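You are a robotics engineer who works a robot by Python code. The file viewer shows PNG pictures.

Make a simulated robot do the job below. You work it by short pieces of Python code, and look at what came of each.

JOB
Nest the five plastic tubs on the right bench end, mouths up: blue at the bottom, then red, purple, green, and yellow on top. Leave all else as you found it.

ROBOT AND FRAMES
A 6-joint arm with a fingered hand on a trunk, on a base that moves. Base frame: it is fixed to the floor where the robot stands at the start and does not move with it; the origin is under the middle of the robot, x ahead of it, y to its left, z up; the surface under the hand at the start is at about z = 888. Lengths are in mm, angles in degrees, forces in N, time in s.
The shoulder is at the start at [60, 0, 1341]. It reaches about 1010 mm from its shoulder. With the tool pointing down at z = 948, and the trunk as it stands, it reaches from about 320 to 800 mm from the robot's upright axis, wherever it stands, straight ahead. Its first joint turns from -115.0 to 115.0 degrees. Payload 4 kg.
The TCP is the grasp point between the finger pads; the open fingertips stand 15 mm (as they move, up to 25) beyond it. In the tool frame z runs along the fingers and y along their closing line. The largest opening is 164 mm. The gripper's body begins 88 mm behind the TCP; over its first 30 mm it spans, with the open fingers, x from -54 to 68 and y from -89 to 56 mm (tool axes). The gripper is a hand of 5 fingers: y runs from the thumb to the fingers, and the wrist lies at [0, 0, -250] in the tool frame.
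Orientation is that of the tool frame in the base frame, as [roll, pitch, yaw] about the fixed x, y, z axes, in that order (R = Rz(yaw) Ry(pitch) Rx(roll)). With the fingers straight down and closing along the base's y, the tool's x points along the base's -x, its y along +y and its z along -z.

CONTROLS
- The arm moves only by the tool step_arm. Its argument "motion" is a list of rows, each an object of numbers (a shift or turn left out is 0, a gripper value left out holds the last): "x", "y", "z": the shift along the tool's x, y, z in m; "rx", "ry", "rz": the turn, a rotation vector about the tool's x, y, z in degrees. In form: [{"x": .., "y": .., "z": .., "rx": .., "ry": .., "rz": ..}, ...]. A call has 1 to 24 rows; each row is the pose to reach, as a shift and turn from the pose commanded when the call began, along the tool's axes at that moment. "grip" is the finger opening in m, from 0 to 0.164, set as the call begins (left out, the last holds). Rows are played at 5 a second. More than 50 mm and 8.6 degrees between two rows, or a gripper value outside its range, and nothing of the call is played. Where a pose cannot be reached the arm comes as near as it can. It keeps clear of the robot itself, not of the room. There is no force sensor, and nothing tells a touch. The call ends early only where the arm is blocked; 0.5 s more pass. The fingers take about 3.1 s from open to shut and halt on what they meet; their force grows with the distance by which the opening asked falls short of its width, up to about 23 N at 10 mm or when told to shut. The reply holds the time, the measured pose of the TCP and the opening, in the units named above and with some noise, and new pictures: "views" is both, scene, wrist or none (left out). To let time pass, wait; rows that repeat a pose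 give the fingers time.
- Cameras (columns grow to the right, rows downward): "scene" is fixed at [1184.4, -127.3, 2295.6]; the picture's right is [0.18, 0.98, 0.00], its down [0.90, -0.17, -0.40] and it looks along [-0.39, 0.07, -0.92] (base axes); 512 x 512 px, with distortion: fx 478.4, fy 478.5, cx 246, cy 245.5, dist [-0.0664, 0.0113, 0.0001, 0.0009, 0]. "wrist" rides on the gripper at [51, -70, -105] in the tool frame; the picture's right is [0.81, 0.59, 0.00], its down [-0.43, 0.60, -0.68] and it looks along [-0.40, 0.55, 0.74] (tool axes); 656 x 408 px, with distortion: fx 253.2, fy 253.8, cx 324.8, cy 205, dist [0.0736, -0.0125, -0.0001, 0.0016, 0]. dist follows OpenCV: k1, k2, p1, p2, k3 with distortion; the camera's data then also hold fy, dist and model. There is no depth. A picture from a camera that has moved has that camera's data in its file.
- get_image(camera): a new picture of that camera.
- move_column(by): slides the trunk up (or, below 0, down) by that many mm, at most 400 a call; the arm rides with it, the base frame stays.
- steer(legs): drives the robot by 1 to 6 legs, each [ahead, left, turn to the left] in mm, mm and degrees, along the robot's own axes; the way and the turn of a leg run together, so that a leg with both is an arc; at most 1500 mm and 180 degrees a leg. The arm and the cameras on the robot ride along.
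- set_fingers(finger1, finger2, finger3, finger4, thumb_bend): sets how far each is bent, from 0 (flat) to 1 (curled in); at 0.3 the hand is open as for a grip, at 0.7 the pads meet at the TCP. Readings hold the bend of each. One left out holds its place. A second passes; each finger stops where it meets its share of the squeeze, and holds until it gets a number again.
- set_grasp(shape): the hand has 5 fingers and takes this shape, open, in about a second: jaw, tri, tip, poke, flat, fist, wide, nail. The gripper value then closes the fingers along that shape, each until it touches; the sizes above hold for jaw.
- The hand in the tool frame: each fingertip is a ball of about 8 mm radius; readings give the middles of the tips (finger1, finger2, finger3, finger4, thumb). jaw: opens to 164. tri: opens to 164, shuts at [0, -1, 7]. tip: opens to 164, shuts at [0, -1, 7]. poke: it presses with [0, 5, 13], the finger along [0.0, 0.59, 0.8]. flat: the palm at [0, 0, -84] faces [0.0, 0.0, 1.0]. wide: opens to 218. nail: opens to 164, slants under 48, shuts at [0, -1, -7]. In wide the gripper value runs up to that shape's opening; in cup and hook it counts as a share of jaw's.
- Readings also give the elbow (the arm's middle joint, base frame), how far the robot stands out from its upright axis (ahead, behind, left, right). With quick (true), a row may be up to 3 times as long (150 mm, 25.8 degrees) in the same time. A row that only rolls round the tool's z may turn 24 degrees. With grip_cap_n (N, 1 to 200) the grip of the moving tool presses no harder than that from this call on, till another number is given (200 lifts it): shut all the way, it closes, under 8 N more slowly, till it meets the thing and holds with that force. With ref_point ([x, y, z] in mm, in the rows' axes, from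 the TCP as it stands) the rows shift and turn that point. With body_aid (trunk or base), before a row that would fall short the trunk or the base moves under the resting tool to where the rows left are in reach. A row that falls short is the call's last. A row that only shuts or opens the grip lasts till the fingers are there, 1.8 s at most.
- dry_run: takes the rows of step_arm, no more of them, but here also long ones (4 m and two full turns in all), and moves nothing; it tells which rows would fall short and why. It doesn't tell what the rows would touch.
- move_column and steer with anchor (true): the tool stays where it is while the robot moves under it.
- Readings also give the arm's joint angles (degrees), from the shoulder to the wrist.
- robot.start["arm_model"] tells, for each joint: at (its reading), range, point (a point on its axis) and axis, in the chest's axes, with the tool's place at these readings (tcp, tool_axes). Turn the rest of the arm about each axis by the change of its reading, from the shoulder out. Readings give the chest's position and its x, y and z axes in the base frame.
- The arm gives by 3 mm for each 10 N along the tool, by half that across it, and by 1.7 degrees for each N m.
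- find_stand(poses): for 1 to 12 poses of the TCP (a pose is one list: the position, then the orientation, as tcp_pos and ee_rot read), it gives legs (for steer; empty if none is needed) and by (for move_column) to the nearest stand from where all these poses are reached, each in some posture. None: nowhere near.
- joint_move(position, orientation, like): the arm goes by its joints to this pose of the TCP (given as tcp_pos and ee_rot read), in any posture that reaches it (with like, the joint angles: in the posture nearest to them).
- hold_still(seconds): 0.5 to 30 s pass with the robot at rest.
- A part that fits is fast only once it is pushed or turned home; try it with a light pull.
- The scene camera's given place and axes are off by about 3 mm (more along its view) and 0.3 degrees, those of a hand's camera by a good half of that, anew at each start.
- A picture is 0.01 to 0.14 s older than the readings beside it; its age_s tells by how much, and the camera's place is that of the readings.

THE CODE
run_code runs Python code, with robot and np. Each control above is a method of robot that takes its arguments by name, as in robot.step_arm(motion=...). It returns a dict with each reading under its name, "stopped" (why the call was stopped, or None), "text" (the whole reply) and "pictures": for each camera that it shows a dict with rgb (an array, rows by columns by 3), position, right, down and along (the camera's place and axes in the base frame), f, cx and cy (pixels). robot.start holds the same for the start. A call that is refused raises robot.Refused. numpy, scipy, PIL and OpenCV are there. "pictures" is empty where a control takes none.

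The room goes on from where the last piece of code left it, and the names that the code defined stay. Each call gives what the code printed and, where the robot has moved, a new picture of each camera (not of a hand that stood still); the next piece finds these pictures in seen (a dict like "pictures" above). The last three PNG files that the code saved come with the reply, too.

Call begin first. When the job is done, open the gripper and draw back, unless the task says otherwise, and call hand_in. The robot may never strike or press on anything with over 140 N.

Request:
begin()

```text
The code runs in /workdir/runs/start0.
time_s: 0.0
tcp_pos: [546.7, -313.6, 1215.1]
ee_rot: [180.0, -0.1, -180.0]
width: 163.9
shape: jaw
bend: [0.3, 0.3, 0.3, 0.3, 0.3]
fingertips: [[84.8, -27.6, 6.9], [53.2, 73.3, 7.3], [-53.1, 72.7, 6.4], [-84.9, -27.9, 7.4], [-0.4, -89.9, 6.9]]
joint angles: [32.9, 29.1, 0.0, 90.1, 0.0, 60.7, -122.9]
elbow: [235.0, -112.8, 1627.6]
trunk travel left (down, up): [-869.0, 121.0]
robot x, y, heading: [0.6, -0.7, -0.0]
stands out: [643.0, 308.0, 308.0, 413.0]
chest position: [2.4, 0.3, 1339.5]
chest axes: [[1.0, 0.0, -0.0014], [0.0, 1.0, 0.0003], [0.0014, -0.0003, 1.0]]
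at 0 s; pictures: scene, wrist
```

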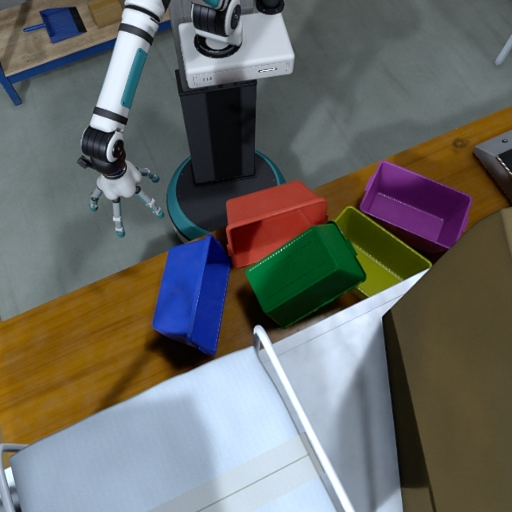

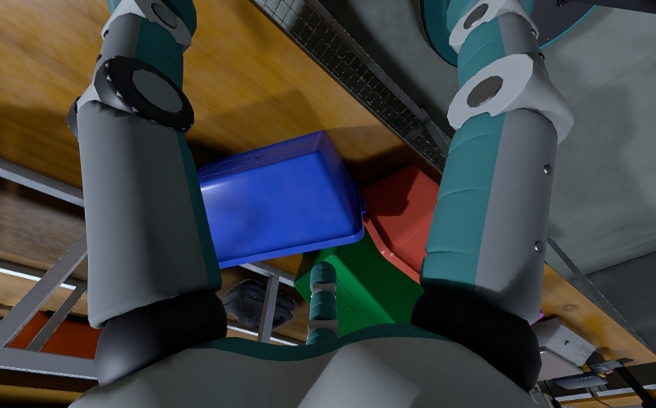

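```python
import cv2, json
from PIL import Image
print(robot.start.keys())
for k,v in robot.start.items():
    if k not in('pictures',): print(k, v)
for c,p in robot.start['pictures'].items():
    print(c,{k:v for k,v in p.items() if k!='rgb'})
im=robot.start['pictures']['scene']['rgb']
Image.fromarray(im).resize((1280,1280),Image.LANCZOS).save('s0.png')
Image.fromarray(im[140:380,130:490]).resize((1440,960),Image.LANCZOS).save('s0c.png')
im=robot.start['pictures']['wrist']['rgb']
Image.fromarray(im).resize((1312,816),Image.LANCZOS).save('w0.png')
```

```text
dict_keys(['stopped', 'text', 'time_s', 'tcp_pos', 'ee_rot', 'width', 'shape', 'bend', 'fingertips', 'joint angles', 'elbow', 'trunk travel left (down, up)', 'robot x, y, heading', 'stands out', 'chest position', 'chest axes', 'pictures', 'arm_model'])
stopped None
text time_s: 0.0
tcp_pos: [546.7, -313.6, 1215.1]
ee_rot: [180.0, -0.1, -180.0]
width: 163.9
shape: jaw
bend: [0.3, 0.3, 0.3, 0.3, 0.3]
fingertips: [[84.8, -27.6, 6.9], [53.2, 73.3, 7.3], [-53.1, 72.7, 6.4], [-84.9, -27.9, 7.4], [-0.4, -89.9, 6.9]]
joint angles: [32.9, 29.1, 0.0, 90.1, 0.0, 60.7, -122.9]
elbow: [235.0, -112.8, 1627.6]
trunk travel left (down, up): [-869.0, 121.0]
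robot x, y, heading: [0.6, -0.7, -0.0]
stands out: [643.0, 308.0, 308.0, 413.0]
chest position: [2.4, 0.3, 1339.5]
chest axes: [[1.0, 0.0, -0.0014], [0.0, 1.0, 0.0003], [0.0014, -0.0003, 1.0]]
time_s 0.0
tcp_pos [546.7, -313.6, 1215.1]
ee_rot [180.0, -0.1, -180.0]
width 163.9
shape jaw
bend [0.3, 0.3, 0.3, 0.3, 0.3]
fingertips [[84.8, -27.6, 6.9], [53.2, 73.3, 7.3], [-53.1, 72.7, 6.4], [-84.9, -27.9, 7.4], [-0.4, -89.9, 6.9]]
joint angles [32.9, 29.1, 0.0, 90.1, 0.0, 60.7, -122.9]
elbow [235.0, -112.8, 1627.6]
trunk travel left (down, up) [-869.0, 121.0]
robot x, y, heading [0.6, -0.7, -0.0]
stands out [643.0, 308.0, 308.0, 413.0]
chest position [2.4, 0.3, 1339.5]
chest axes [[1.0, 0.0, -0.0014], [0.0, 1.0, 0.0003], [0.0014, -0.0003, 1.0]]
arm_model {'at': [32.86, 29.1, 0.0, 90.14, 0.01, 60.73, -122.86], 'range': [[-112.0, 112.0], [-18.0, 155.0], [0.0, 0.0], [2.0, 147.0], [-164.0, 164.0], [-81.0, 81.0], [-172.0, 172.0]], 'point': [[58.3, 0.3, -99.6], [58.1, 0.4, 0.4], [101.2, -27.5, 92.9], [230.4, -111.1, 290.0], [341.3, -182.7, 260.9], [542.9, -312.9, 127.0], [543.1, -312.9, 57.0]], 'axis': [[0.0014, -0.0003, -1.0], [0.5426, 0.84, 0.0005], [0.0, 0.0, 0.0], [0.5426, 0.84, 0.0005], [0.7336, -0.4736, -0.4874], [0.5426, 0.84, 0.0006], [0.0018, -0.0004, -1.0]], 'slides': [False, False, False, False, False, False, False], 'tcp': [543.4, -313.0, -123.1], 'tool_axes': [[-1.0, 0.0001, -0.0018], [0.0001, 1.0, -0.0004], [0.0018, -0.0004, -1.0]]}
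scene {'position': array([1184.4, -127.3, 2295.6]), 'right': array([0.1827, 0.9832, 0.    ]), 'down': array([ 0.9031, -0.1678, -0.3954]), 'along': array([-0.3887,  0.0722, -0.9185]), 'f': 478.4, 'cx': 246.0, 'cy': 245.5, 'fy': 478.5, 'dist': array([-0.0664,  0.0113,  0.0001,  0.0009,  0.    ]), 'model': 'radial', 'age_s': 0.042}
wrist {'position': array([ 496.1, -383.2, 1320.4]), 'right': array([-8.097e-01,  5.868e-01,  4.000e-04]), 'down': array([0.4316, 0.5951, 0.6779]), 'along': array([ 0.3977,  0.5491, -0.735 ]), 'f': 253.2, 'cx': 324.8, 'cy': 205.0, 'fy': 253.8, 'dist': array([ 0.0736, -0.0125, -0.0001,  0.0016,  0.    ]), 'model': 'radial', 'age_s': 0.044}
at 0 s; pictures: s0.png, s0c.png, w0.png
```

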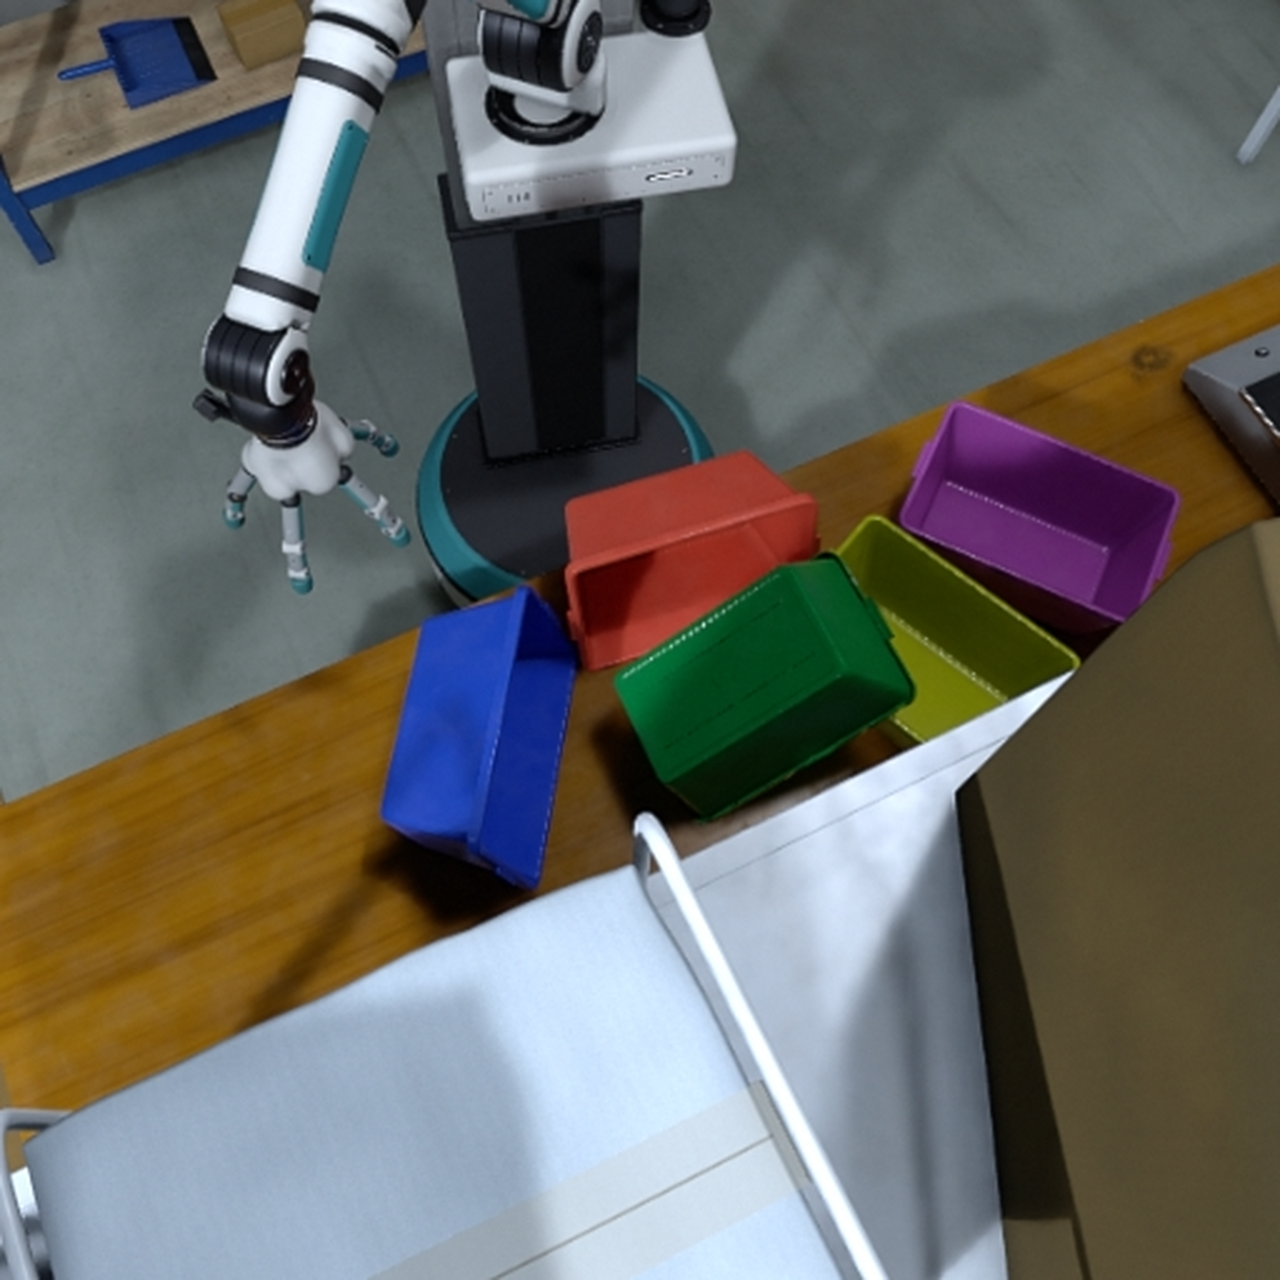

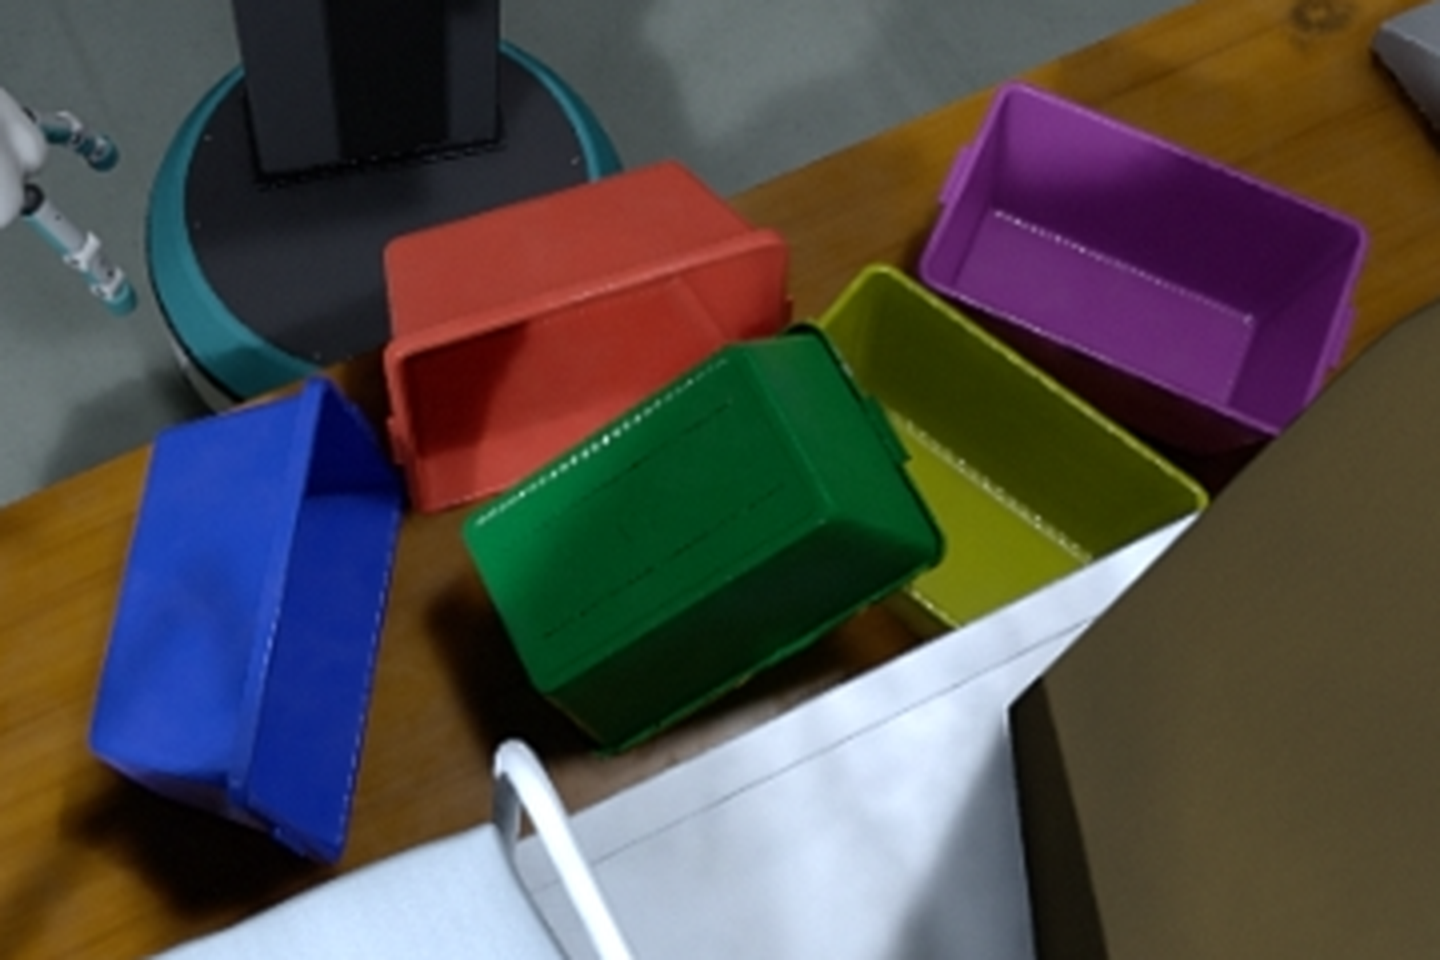

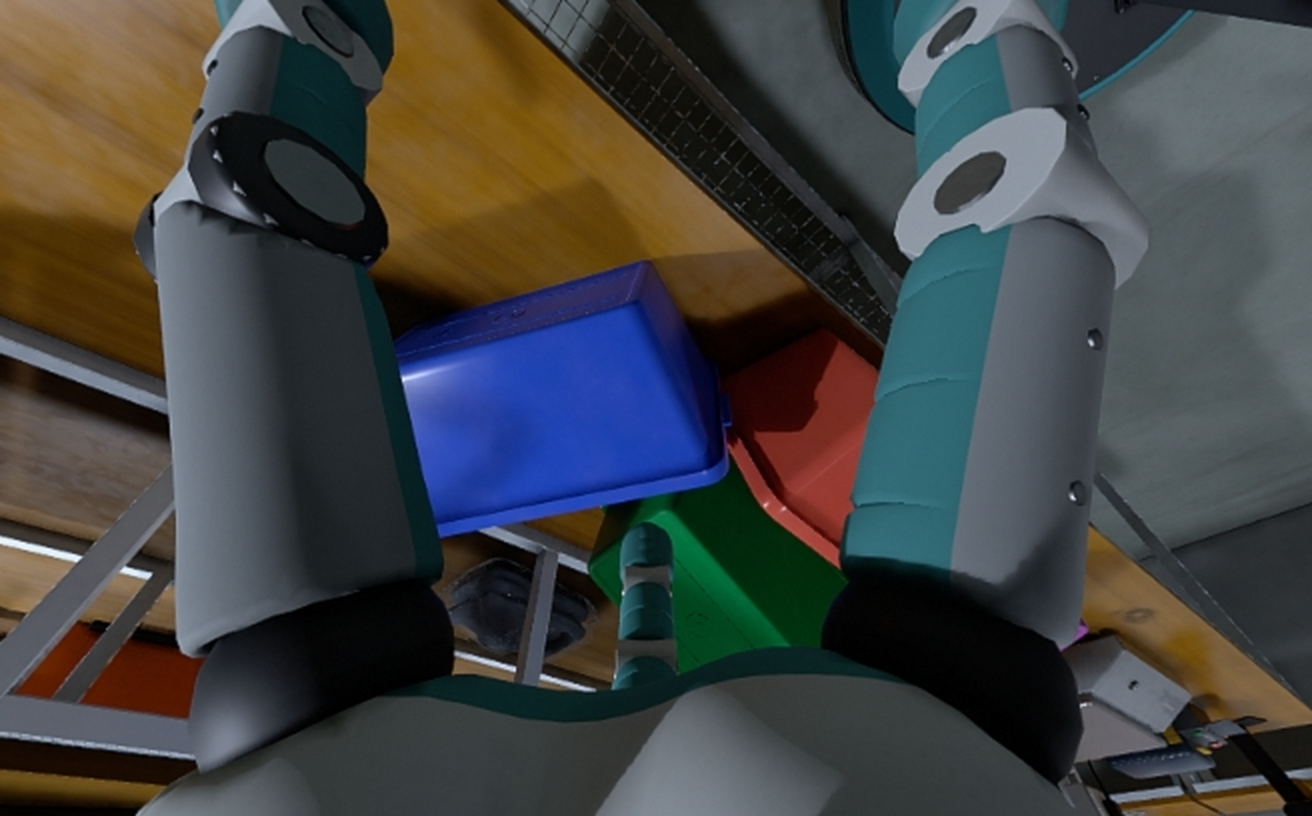

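```python
from scipy.spatial.transform import Rotation as Rot
from scipy.optimize import least_squares
def camK(p):
    return np.array([[p['f'],0,p['cx']],[0,p.get('fy',p['f']),p['cy']],[0,0,1.]])
def camR(p):
    R=np.array([p['right'],p['down'],p['along']],float)
    u,s,vt=np.linalg.svd(R); return u@vt
def proj(p,X):
    X=np.atleast_2d(np.array(X,float))
    c=(X-p['position'])@camR(p).T
    x=c[:,0]/c[:,2];y=c[:,1]/c[:,2]
    k1,k2,p1,p2,k3=p['dist'];r2=x*x+y*y
    d=1+k1*r2+k2*r2**2+k3*r2**3
    xd=x*d+2*p1*x*y+p2*(r2+2*x*x);yd=y*d+p1*(r2+2*y*y)+2*p2*x*y
    return np.stack([p['f']*xd+p['cx'],p.get('fy',p['f'])*yd+p['cy']],1)
def ray(p,uv):
    uv=np.array(uv,float).reshape(-1,1,2)
    n=cv2.undistortPointsIter(uv,camK(p),np.array(p['dist'],float),None,None,(3,50,1e-9)).reshape(-1,2)
    d=np.c_[n,np.ones(len(n))]@camR(p)
    return d/np.linalg.norm(d,axis=1,keepdims=True)
def onz(p,uv,z):
    d=ray(p,uv); t=(z-p['position'][2])/d[:,2]
    return p['position']+d*t[:,None]
def tri(obs):
    A=np.zeros((3,3));b=np.zeros(3)
    for p,uv in obs:
        d=ray(p,uv)[0];M=np.eye(3)-np.outer(d,d);A+=M;b+=M@p['position']
    X=np.linalg.solve(A,b)
    return X,[round(float(np.linalg.norm(proj(p,X)[0]-uv)),2) for p,uv in obs]
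np.set_printoptions(precision=1,suppress=True,linewidth=150)
S0=robot.start['pictures']['scene'];W0=robot.start['pictures']['wrist']
f=lambda u,v:((u+.5)/2.5-.5,(v+.5)/2.5-.5)
print('front edge',onz(S0,[f(0,803),f(420,628),f(800,467),f(1280,262)],888))
print('left',onz(S0,[f(0,1050),f(20,1170),f(660,900),f(700,850)],888))
g=lambda u,v:((u+.5)/4-.5+130,(v+.5)/4-.5+140)
print('red bottom rim',onz(S0,[g(415,510)],888))
print('blue low rim',onz(S0,[g(335,863),g(405,495)],888))
for z in (988,1008,1028):
    print(z,'purple rim',onz(S0,[g(1005,78),g(1372,228),g(917,272),g(1290,440)],z))
gw=lambda u,v:((u+.5)/2-.5,(v+.5)/2-.5)
print('wrist edge',onz(W0,[gw(500,0),gw(880,340),gw(1090,520),gw(1310,720)],888))
print(onz(W0,[gw(0,350),gw(160,410),gw(480,530),gw(590,570)],888))
```

```text
front edge [[ 697.7 -803.1  888. ]
 [ 561.5 -266.   888. ]
 [ 420.2  268.8  888. ]
 [ 202.1 1074.8  888. ]]
left [[ 989.5 -801.8  888. ]
 [1120.8 -780.3  888. ]
 [ 954.3  -32.2  888. ]
 [ 905.4   26.   888. ]]
red bottom rim [[654.2 -69.2 888. ]]
blue low rim [[ 915.2 -174.5  888. ]
 [ 640.3  -74.7  888. ]]
988 purple rim [[410.6 462.3 988. ]
 [596.5 710.1 988. ]
 [569.4 341.9 988. ]
 [757.1 580.5 988. ]]
1008 purple rim [[ 422.4  453.3 1008. ]
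 [ 605.5  697.3 1008. ]
 [ 578.8  334.7 1008. ]
 [ 763.6  569.7 1008. ]]
1028 purple rim [[ 434.3  444.2 1028. ]
 [ 614.4  684.5 1028. ]
 [ 588.2  327.6 1028. ]
 [ 770.2  558.9 1028. ]]
wrist edge [[ 597.  -410.4  888. ]
 [ 484.3   -1.9  888. ]
 [ 363.2  456.8  888. ]
 [ 102.5 1531.8  888. ]]
[[1198.9 -499.5  888. ]
 [1168.3 -378.9  888. ]
 [1071.   -14.3  888. ]
 [1014.4  166.3  888. ]]
at 0 s; pictures: none, as the robot has not moved
```

```python
import os,pickle,time
ST={'r':robot.start}
def Rm(e): return Rot.from_euler('xyz',e,degrees=True).as_matrix()
def Em(R): return Rot.from_matrix(R).as_euler('xyz',degrees=True)
def upd(r):
    if 'tcp_pos' in r: ST['r']=r
    if r.get('stopped'): print('STOPPED:',r['stopped'])
    return r
def pose(): r=ST['r']; return np.array(r['tcp_pos'],float),Rm(r['ee_rot'])
def show(r=None):
    r=r or ST['r']
    print({k:r[k] for k in ('time_s','tcp_pos','ee_rot','width','bend','joint angles','robot x, y, heading','chest position') if k in r})
PICS={}
def snap(name,cam='wrist',scale=2,save=True):
    r=robot.get_image(camera=cam);p=r['pictures'][cam];PICS[name]=p
    if 'tcp_pos' in r: ST['r']=r
    if save:
        h,w=p['rgb'].shape[:2]
        Image.fromarray(p['rgb']).resize((int(w*scale),int(h*scale)),Image.LANCZOS).save(name+'.png')
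    return p
PICS['S0']=S0;PICS['W0']=W0
ims=[]
for sh in ('fist','flat','wide','tri','tip','nail'):
    r=upd(robot.set_grasp(shape=sh)); print(sh,r['bend'],r['fingertips'],r['width'])
    ims.append(snap('t_'+sh,save=False)['rgb'])
Image.fromarray(np.vstack([np.hstack(ims[0:2]),np.hstack(ims[2:4]),np.hstack(ims[4:6])])).save('shapes.png')
print(robot.get_image(camera='wrist')['text'])
```

```text
fist [0.76, 0.78, 0.81, 0.85, 0.94] [[2.1, 1.8, -4.7], [-6.1, 5.4, -8.8], [-3.2, -14.8, -12.8], [16.2, -13.9, -20.5], [-0.3, 20.5, -29.2]] 0.1
flat [0.59, 0.57, 0.61, 0.63, 0.83] [[23.5, -2.0, 14.8], [14.0, 24.6, 15.8], [-12.6, 16.0, 13.0], [-16.7, -1.7, 13.2], [-0.2, 26.1, -10.0]] 158.4
wide [0.1, 0.06, 0.09, 0.1, 0.0] [[105.4, -34.6, -4.6], [68.7, 94.6, -9.9], [-67.1, 92.8, -8.8], [-106.5, -34.5, -4.8], [-0.1, -113.1, -8.0]] 210.4
tri [0.09, 0.29, 0.3, 0.09, 0.07] [[107.9, -34.6, -6.3], [53.6, 74.0, 6.1], [-53.6, 72.9, 5.7], [-106.8, -34.7, -6.1], [-0.1, -90.4, 7.5]] 163.8
tip [0.0, 0.3, 0.3, 0.0, 0.3] [[113.1, -37.2, -10.8], [52.6, 72.8, 7.5], [-52.8, 72.4, 6.2], [-112.7, -36.9, -11.3], [0.0, -88.8, 6.9]] 163.5
nail [0.0, 0.3, 0.3, 0.0, 0.3] [[113.1, -37.2, -10.8], [52.6, 72.8, 7.5], [-52.8, 72.4, 6.2], [-112.7, -36.9, -11.3], [0.0, -88.8, 6.9]] 163.5
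taken
at 6 s; pictures: scene, wrist, shapes.png
```

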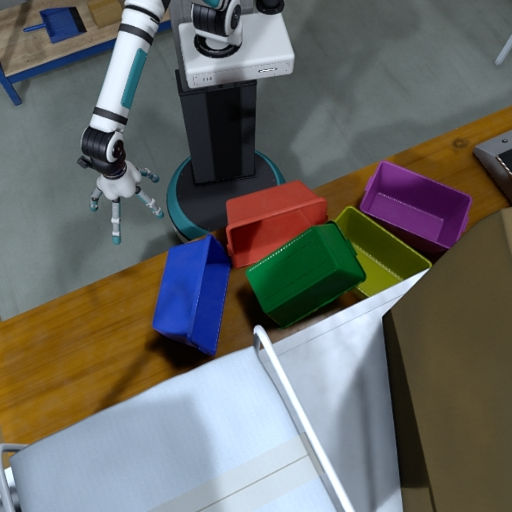

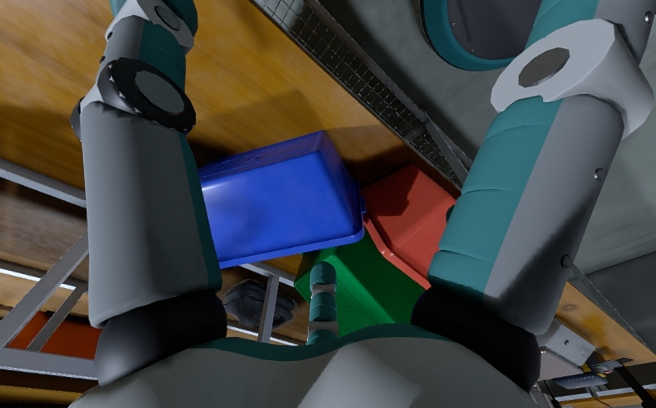

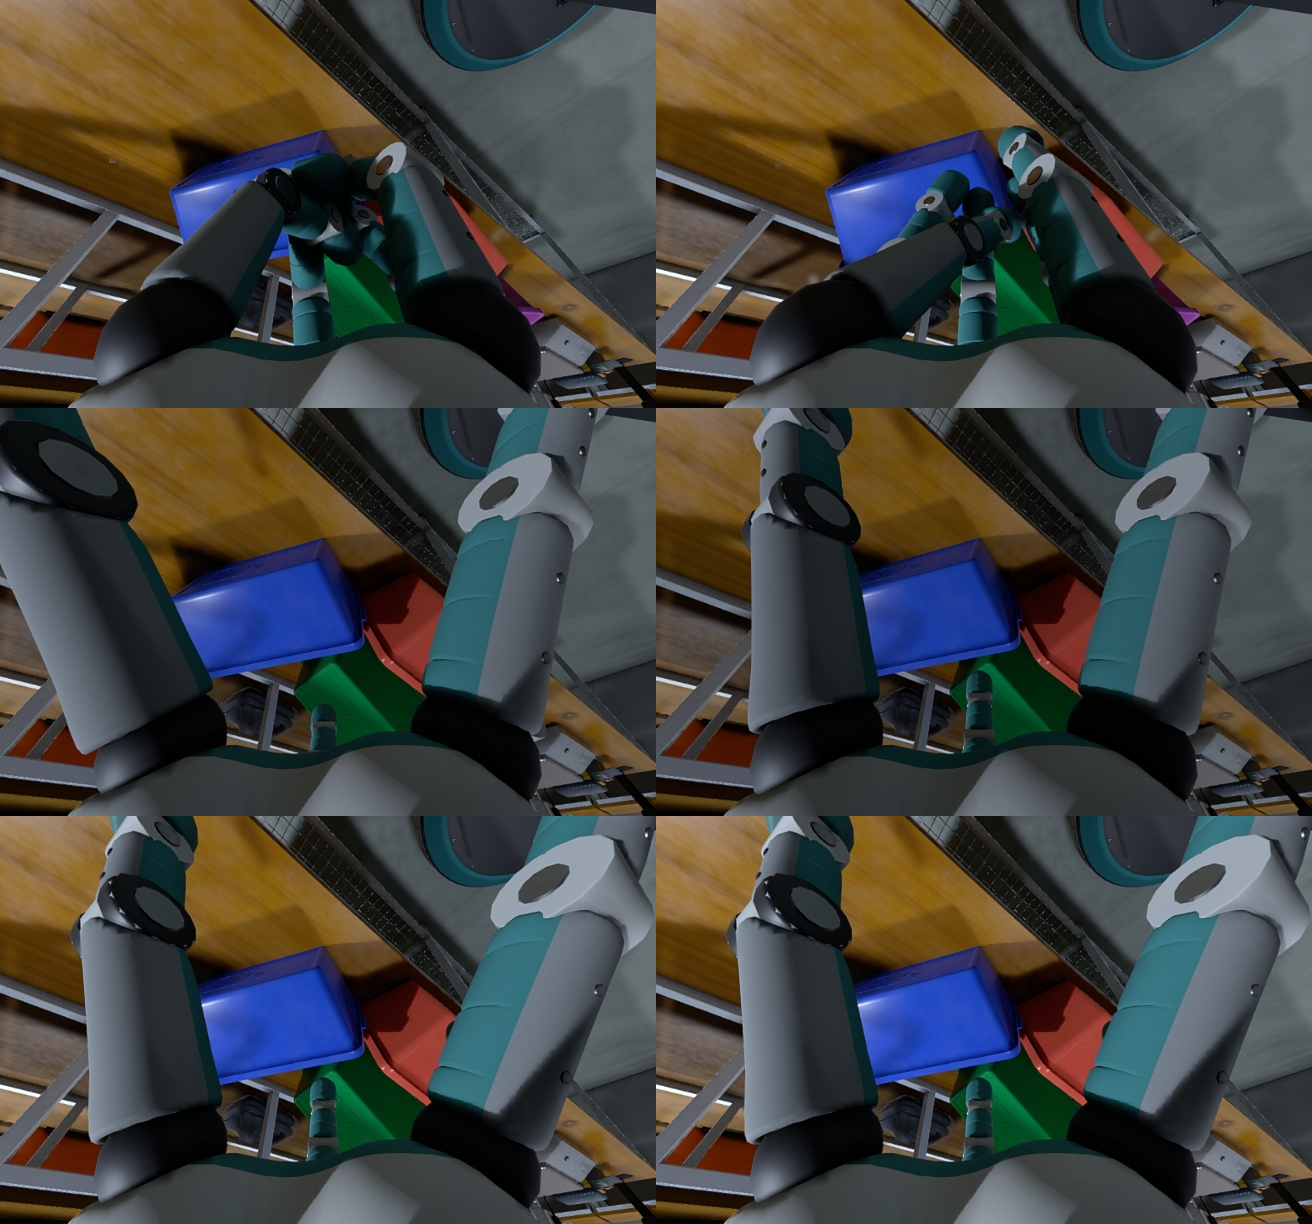

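```python
FT={}
for b in (0.0,0.15,0.3,0.4,0.5,0.6,0.66):
    r=upd(robot.set_fingers(finger1=b,finger2=b,finger3=b,finger4=b,thumb_bend=b)); 
    r=upd(robot.hold_still(seconds=0.5))
    FT[b]=np.array(r['fingertips']); print(b,r['bend'],r['fingertips'],r['width'])
upd(robot.set_grasp(shape='fist'))
# commanded pose tracking
CMD={'p':None,'R':None}
def sync():
    CMD['p'],CMD['R']=pose()
sync()
def rows_for(path,p0,R0):
    rows=[]
    for p,R in path:
        d=R0.T@(p-p0)/1000; rv=Rot.from_matrix(R0.T@R).as_rotvec(degrees=True)
        rows.append(dict(x=float(d[0]),y=float(d[1]),z=float(d[2]),rx=float(rv[0]),ry=float(rv[1]),rz=float(rv[2])))
    return rows
def interp(p0,R0,p1,R1,step=30,ang=6):
    rv=Rot.from_matrix(R0.T@R1).as_rotvec()
    n=max(1,int(np.ceil(max(np.linalg.norm(p1-p0)/step,np.degrees(np.linalg.norm(rv))/ang))))
    return [(p0+(p1-p0)*k/n,R0@Rot.from_rotvec(rv*k/n).as_matrix()) for k in range(1,n+1)]
def play(path,tol=8,**kw):
    for i in range(0,len(path),24):
        seg=path[i:i+24]
        r=upd(robot.step_arm(motion=rows_for(seg,CMD['p'],CMD['R']),**kw))
        CMD['p'],CMD['R']=seg[-1]
        p,R=pose(); e=np.linalg.norm(p-CMD['p']); a=np.degrees(Rot.from_matrix(R.T@CMD['R']).magnitude())
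        if r.get('stopped') or e>tol or a>4:
            print('deviation',round(e,1),round(a,1),p-CMD['p'],r['text'][:400]); sync(); return False
    return True
def go(p=None,R=None,step=30,ang=6,**kw):
    p=CMD['p'] if p is None else np.array(p,float); R=CMD['R'] if R is None else R
    return play(interp(CMD['p'],CMD['R'],p,R,step,ang),**kw)
def Rz(a): return Rot.from_euler('z',a,degrees=True).as_matrix()
def Rax(ax,a): ax=np.array(ax,float); return Rot.from_rotvec(ax/np.linalg.norm(ax)*np.radians(a)).as_matrix()
RD=Rm([180,0,180])
print(go(R=Rz(-90)@RD,ang=8)); show()
snap('v1')
```

```text
0.0 [0.09, 0.0, 0.0, 0.09, 0.0] [[110.8, -36.3, -10.9], [68.3, 95.1, -11.5], [-69.0, 95.4, -10.0], [-110.1, -36.1, -10.3], [-0.3, -118.8, -12.9]] 122.9
0.15 [0.15, 0.15, 0.15, 0.15, 0.0] [[103.0, -33.8, -4.2], [63.5, 88.2, -4.6], [-64.0, 87.9, -4.0], [-102.7, -34.1, -4.4], [0.1, -109.4, -5.1]] 112.6
0.3 [0.3, 0.3, 0.3, 0.3, 0.27] [[86.1, -27.9, 7.1], [52.8, 73.7, 5.9], [-53.3, 72.6, 6.7], [-86.1, -27.8, 6.7], [-0.2, -90.2, 7.3]] 90.8
0.4 [0.4, 0.4, 0.4, 0.4, 0.39] [[66.6, -22.4, 6.1], [41.3, 56.2, 7.0], [-41.3, 56.9, 7.0], [-65.6, -22.7, 5.2], [-0.2, -70.0, 7.3]] 67.2
0.5 [0.5, 0.5, 0.5, 0.5, 0.5] [[47.1, -14.7, 7.2], [28.9, 40.4, 5.4], [-29.6, 40.1, 5.6], [-47.1, -15.9, 6.5], [0.6, -49.2, 6.8]] 43.0
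0.6 [0.6, 0.6, 0.6, 0.6, 0.6] [[26.7, -9.1, 6.6], [16.8, 23.5, 6.5], [-16.5, 23.1, 7.0], [-26.7, -8.9, 6.4], [0.6, -28.0, 8.2]] 18.9
0.66 [0.66, 0.66, 0.66, 0.66, 0.66] [[14.6, -4.6, 7.1], [9.8, 12.7, 6.7], [-10.8, 12.8, 7.3], [-14.7, -5.2, 7.2], [0.0, -16.7, 6.9]] 4.3
True
{'time_s': 21.7, 'tcp_pos': [545.4, -314.3, 1215.9], 'ee_rot': [179.9, 0.2, 89.9], 'width': 0.0, 'bend': [0.75, 0.8, 0.8, 0.76, 1.0], 'joint angles': [32.9, 28.8, 0.0, 90.4, 0.0, 60.6, -32.8], 'robot x, y, heading': [0.6, -0.7, -0.0], 'chest position': [2.4, 0.3, 1339.5]}
at 22 s; pictures: scene, wrist, v1.png
```

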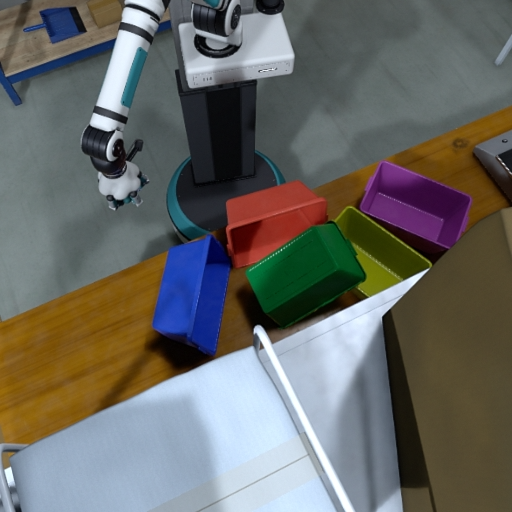

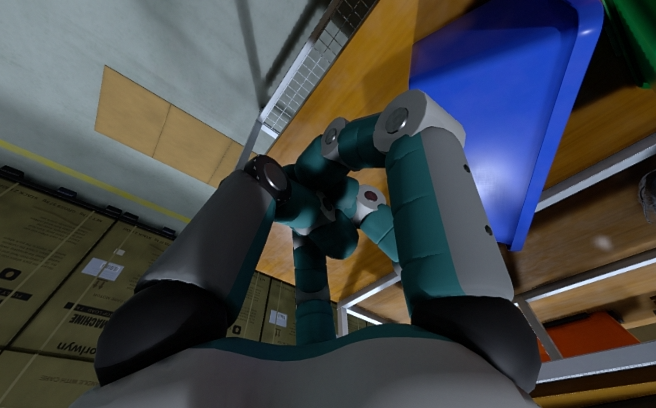

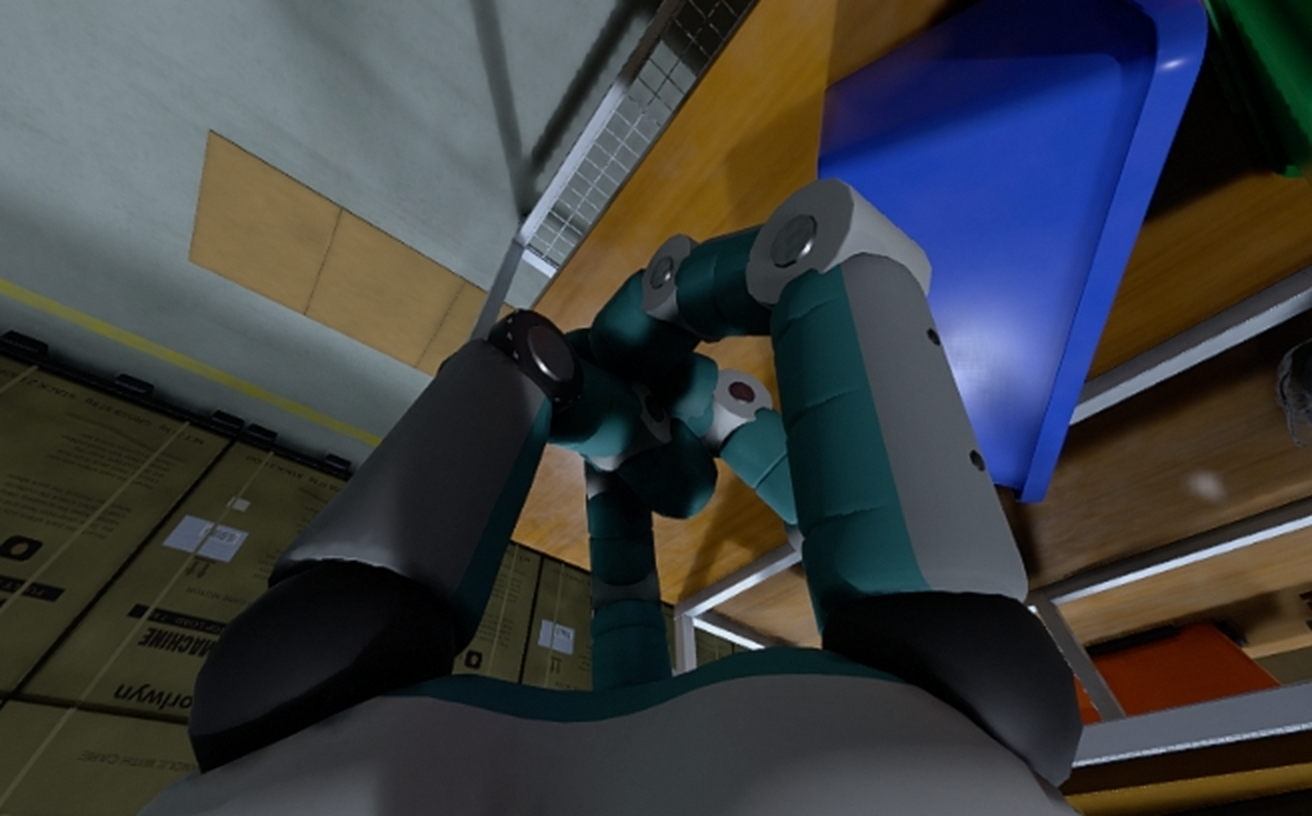

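```python
V1=PICS['v1']
print(onz(V1,[gw(513,542),gw(590,570),gw(680,605),gw(760,0),gw(535,305),gw(800,548),gw(1312,275)],888))
th=np.arctan2(697.7-202.1,1074.8+803.1); print(np.degrees(th))
EA=np.array([np.cos(th),np.sin(th),0]);EL=np.array([-np.sin(th),np.cos(th),0]);EZ=np.array([0,0,1.])
RB=np.stack([EA,EL,EZ],1)   # bench frame: a = into bench, l = left; origin same as base
def B(a,l,z): return RB@np.array([a,l,z],float)
def toB(X): return np.array(X,float)@RB
def ortho(p,z=888,ar=(350,1300),lr=(-1200,900),s=0.7,grid=100):
    aa=np.arange(ar[1],ar[0],-1/s); ll=np.arange(lr[1],lr[0],-1/s)
    L,A=np.meshgrid(ll,aa); X=np.stack([A,L,np.full_like(A,z)],-1).reshape(-1,3)@RB.T
    uv=proj(p,X); c=(X-p['position'])@camR(p).T
    bad=(c[:,2]<1)|(np.hypot(c[:,0],c[:,1])>1.7*c[:,2]); uv[bad]=-10
    im=cv2.remap(p['rgb'],uv[:,0].reshape(A.shape).astype('f4'),uv[:,1].reshape(A.shape).astype('f4'),cv2.INTER_CUBIC).copy()
    if grid:
        ov=im.copy()
        for a in range(int(np.ceil(ar[0]/grid))*grid,ar[1],grid):
            y=int((ar[1]-a)*s); cv2.line(ov,(0,y),(im.shape[1],y),(255,255,255),1); cv2.putText(im,str(a),(2,y-2),0,0.4,(255,255,0),1)
        for l in range(int(np.ceil(lr[0]/grid))*grid,lr[1],grid):
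            x=int((lr[1]-l)*s); cv2.line(ov,(x,0),(x,im.shape[0]),(255,255,255),1); cv2.putText(im,str(l),(x+2,12),0,0.4,(255,255,0),1)
        im=cv2.addWeighted(im,0.75,ov,0.25,0)
    return im
Image.fromarray(np.vstack([ortho(S0),ortho(V1)])).save('o1.png')
Image.fromarray(ortho(PICS['t_fist'])).save('o2.png')
```

```text
[[ 895.7 -826.6  888. ]
 [1026.  -785.7  888. ]
 [1208.4 -732.8  888. ]
 [ 548.9 -229.   888. ]
 [ 621.4 -508.1  888. ]
 [1164.  -482.9  888. ]
 [1008.4   59.7  888. ]]
14.783954161342312
at 22 s; pictures: o1.png, o2.png
```

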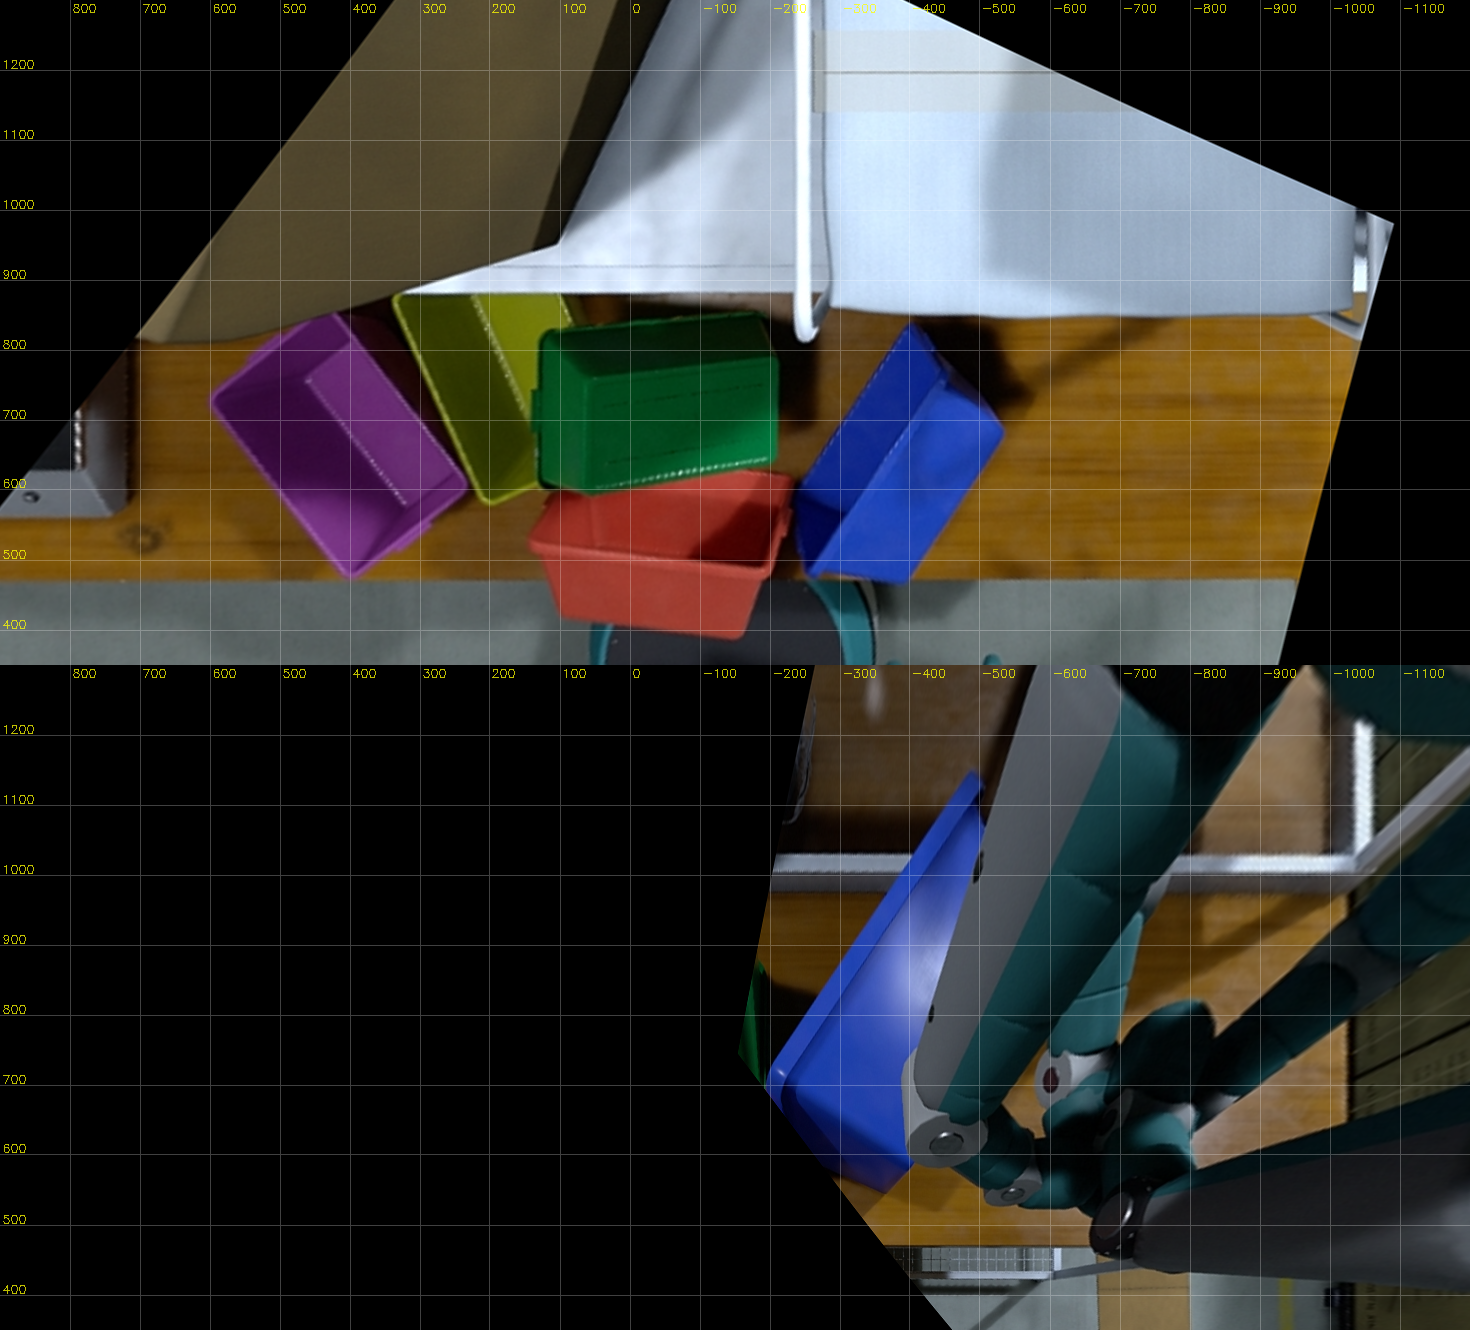

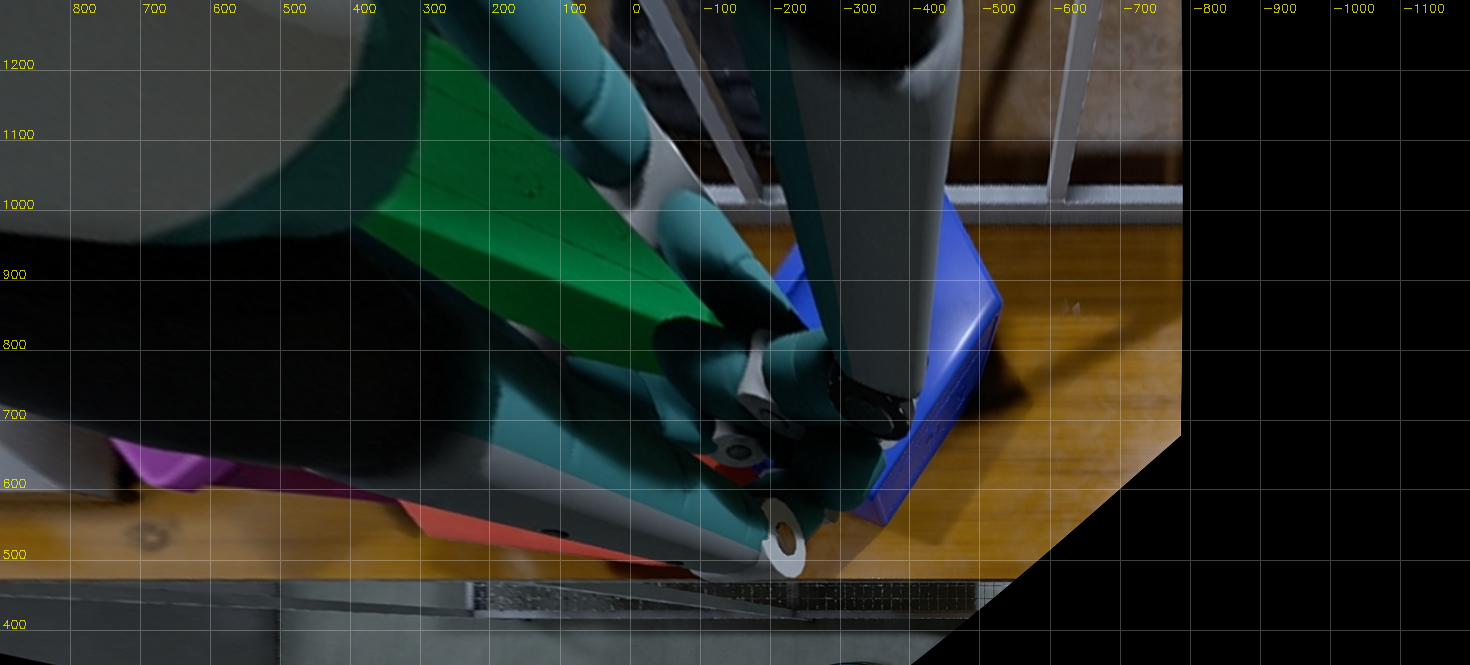

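```python
RV=Rz(-39)@RD
print(go(B(560,-400,1290),RV)); snap('v2',save=False)
print(go(B(640,-150,1290),RV)); snap('v3',save=False)
print(go(B(640,150,1290),RV)); snap('v4',save=False); show()
print(go(B(600,380,1290),RV)); snap('v5',save=False); show()
def up(n,s=2,rows=(0,260)):
    im=PICS[n]['rgb'][rows[0]:rows[1]]; return cv2.resize(im,None,fx=s,fy=s,interpolation=cv2.INTER_CUBIC)
Image.fromarray(np.vstack([up('v2'),up('v3')])).save('a.png')
Image.fromarray(np.vstack([up('v4'),up('v5')])).save('b.png')
```

```text
True
True
True
{'time_s': 29.7, 'tcp_pos': [579.4, 308.2, 1290.8], 'ee_rot': [180.0, 0.3, 140.9], 'width': 0.0, 'bend': [0.75, 0.81, 0.8, 0.77, 1.0], 'joint angles': [-30.7, 28.9, 0.0, 79.3, -0.3, 71.6, -20.1], 'robot x, y, heading': [0.6, -0.7, -0.0], 'chest position': [1.9, 2.6, 1341.0]}
True
{'time_s': 32.0, 'tcp_pos': [483.8, 520.6, 1289.0], 'ee_rot': [180.0, 0.3, 140.9], 'width': 0.0, 'bend': [0.75, 0.81, 0.8, 0.78, 1.0], 'joint angles': [-50.9, 41.3, 0.0, 59.7, -0.3, 78.9, 0.0], 'robot x, y, heading': [0.6, -0.7, -0.0], 'chest position': [2.2, 3.8, 1340.4]}
at 32 s; pictures: scene, wrist, a.png, b.png
```

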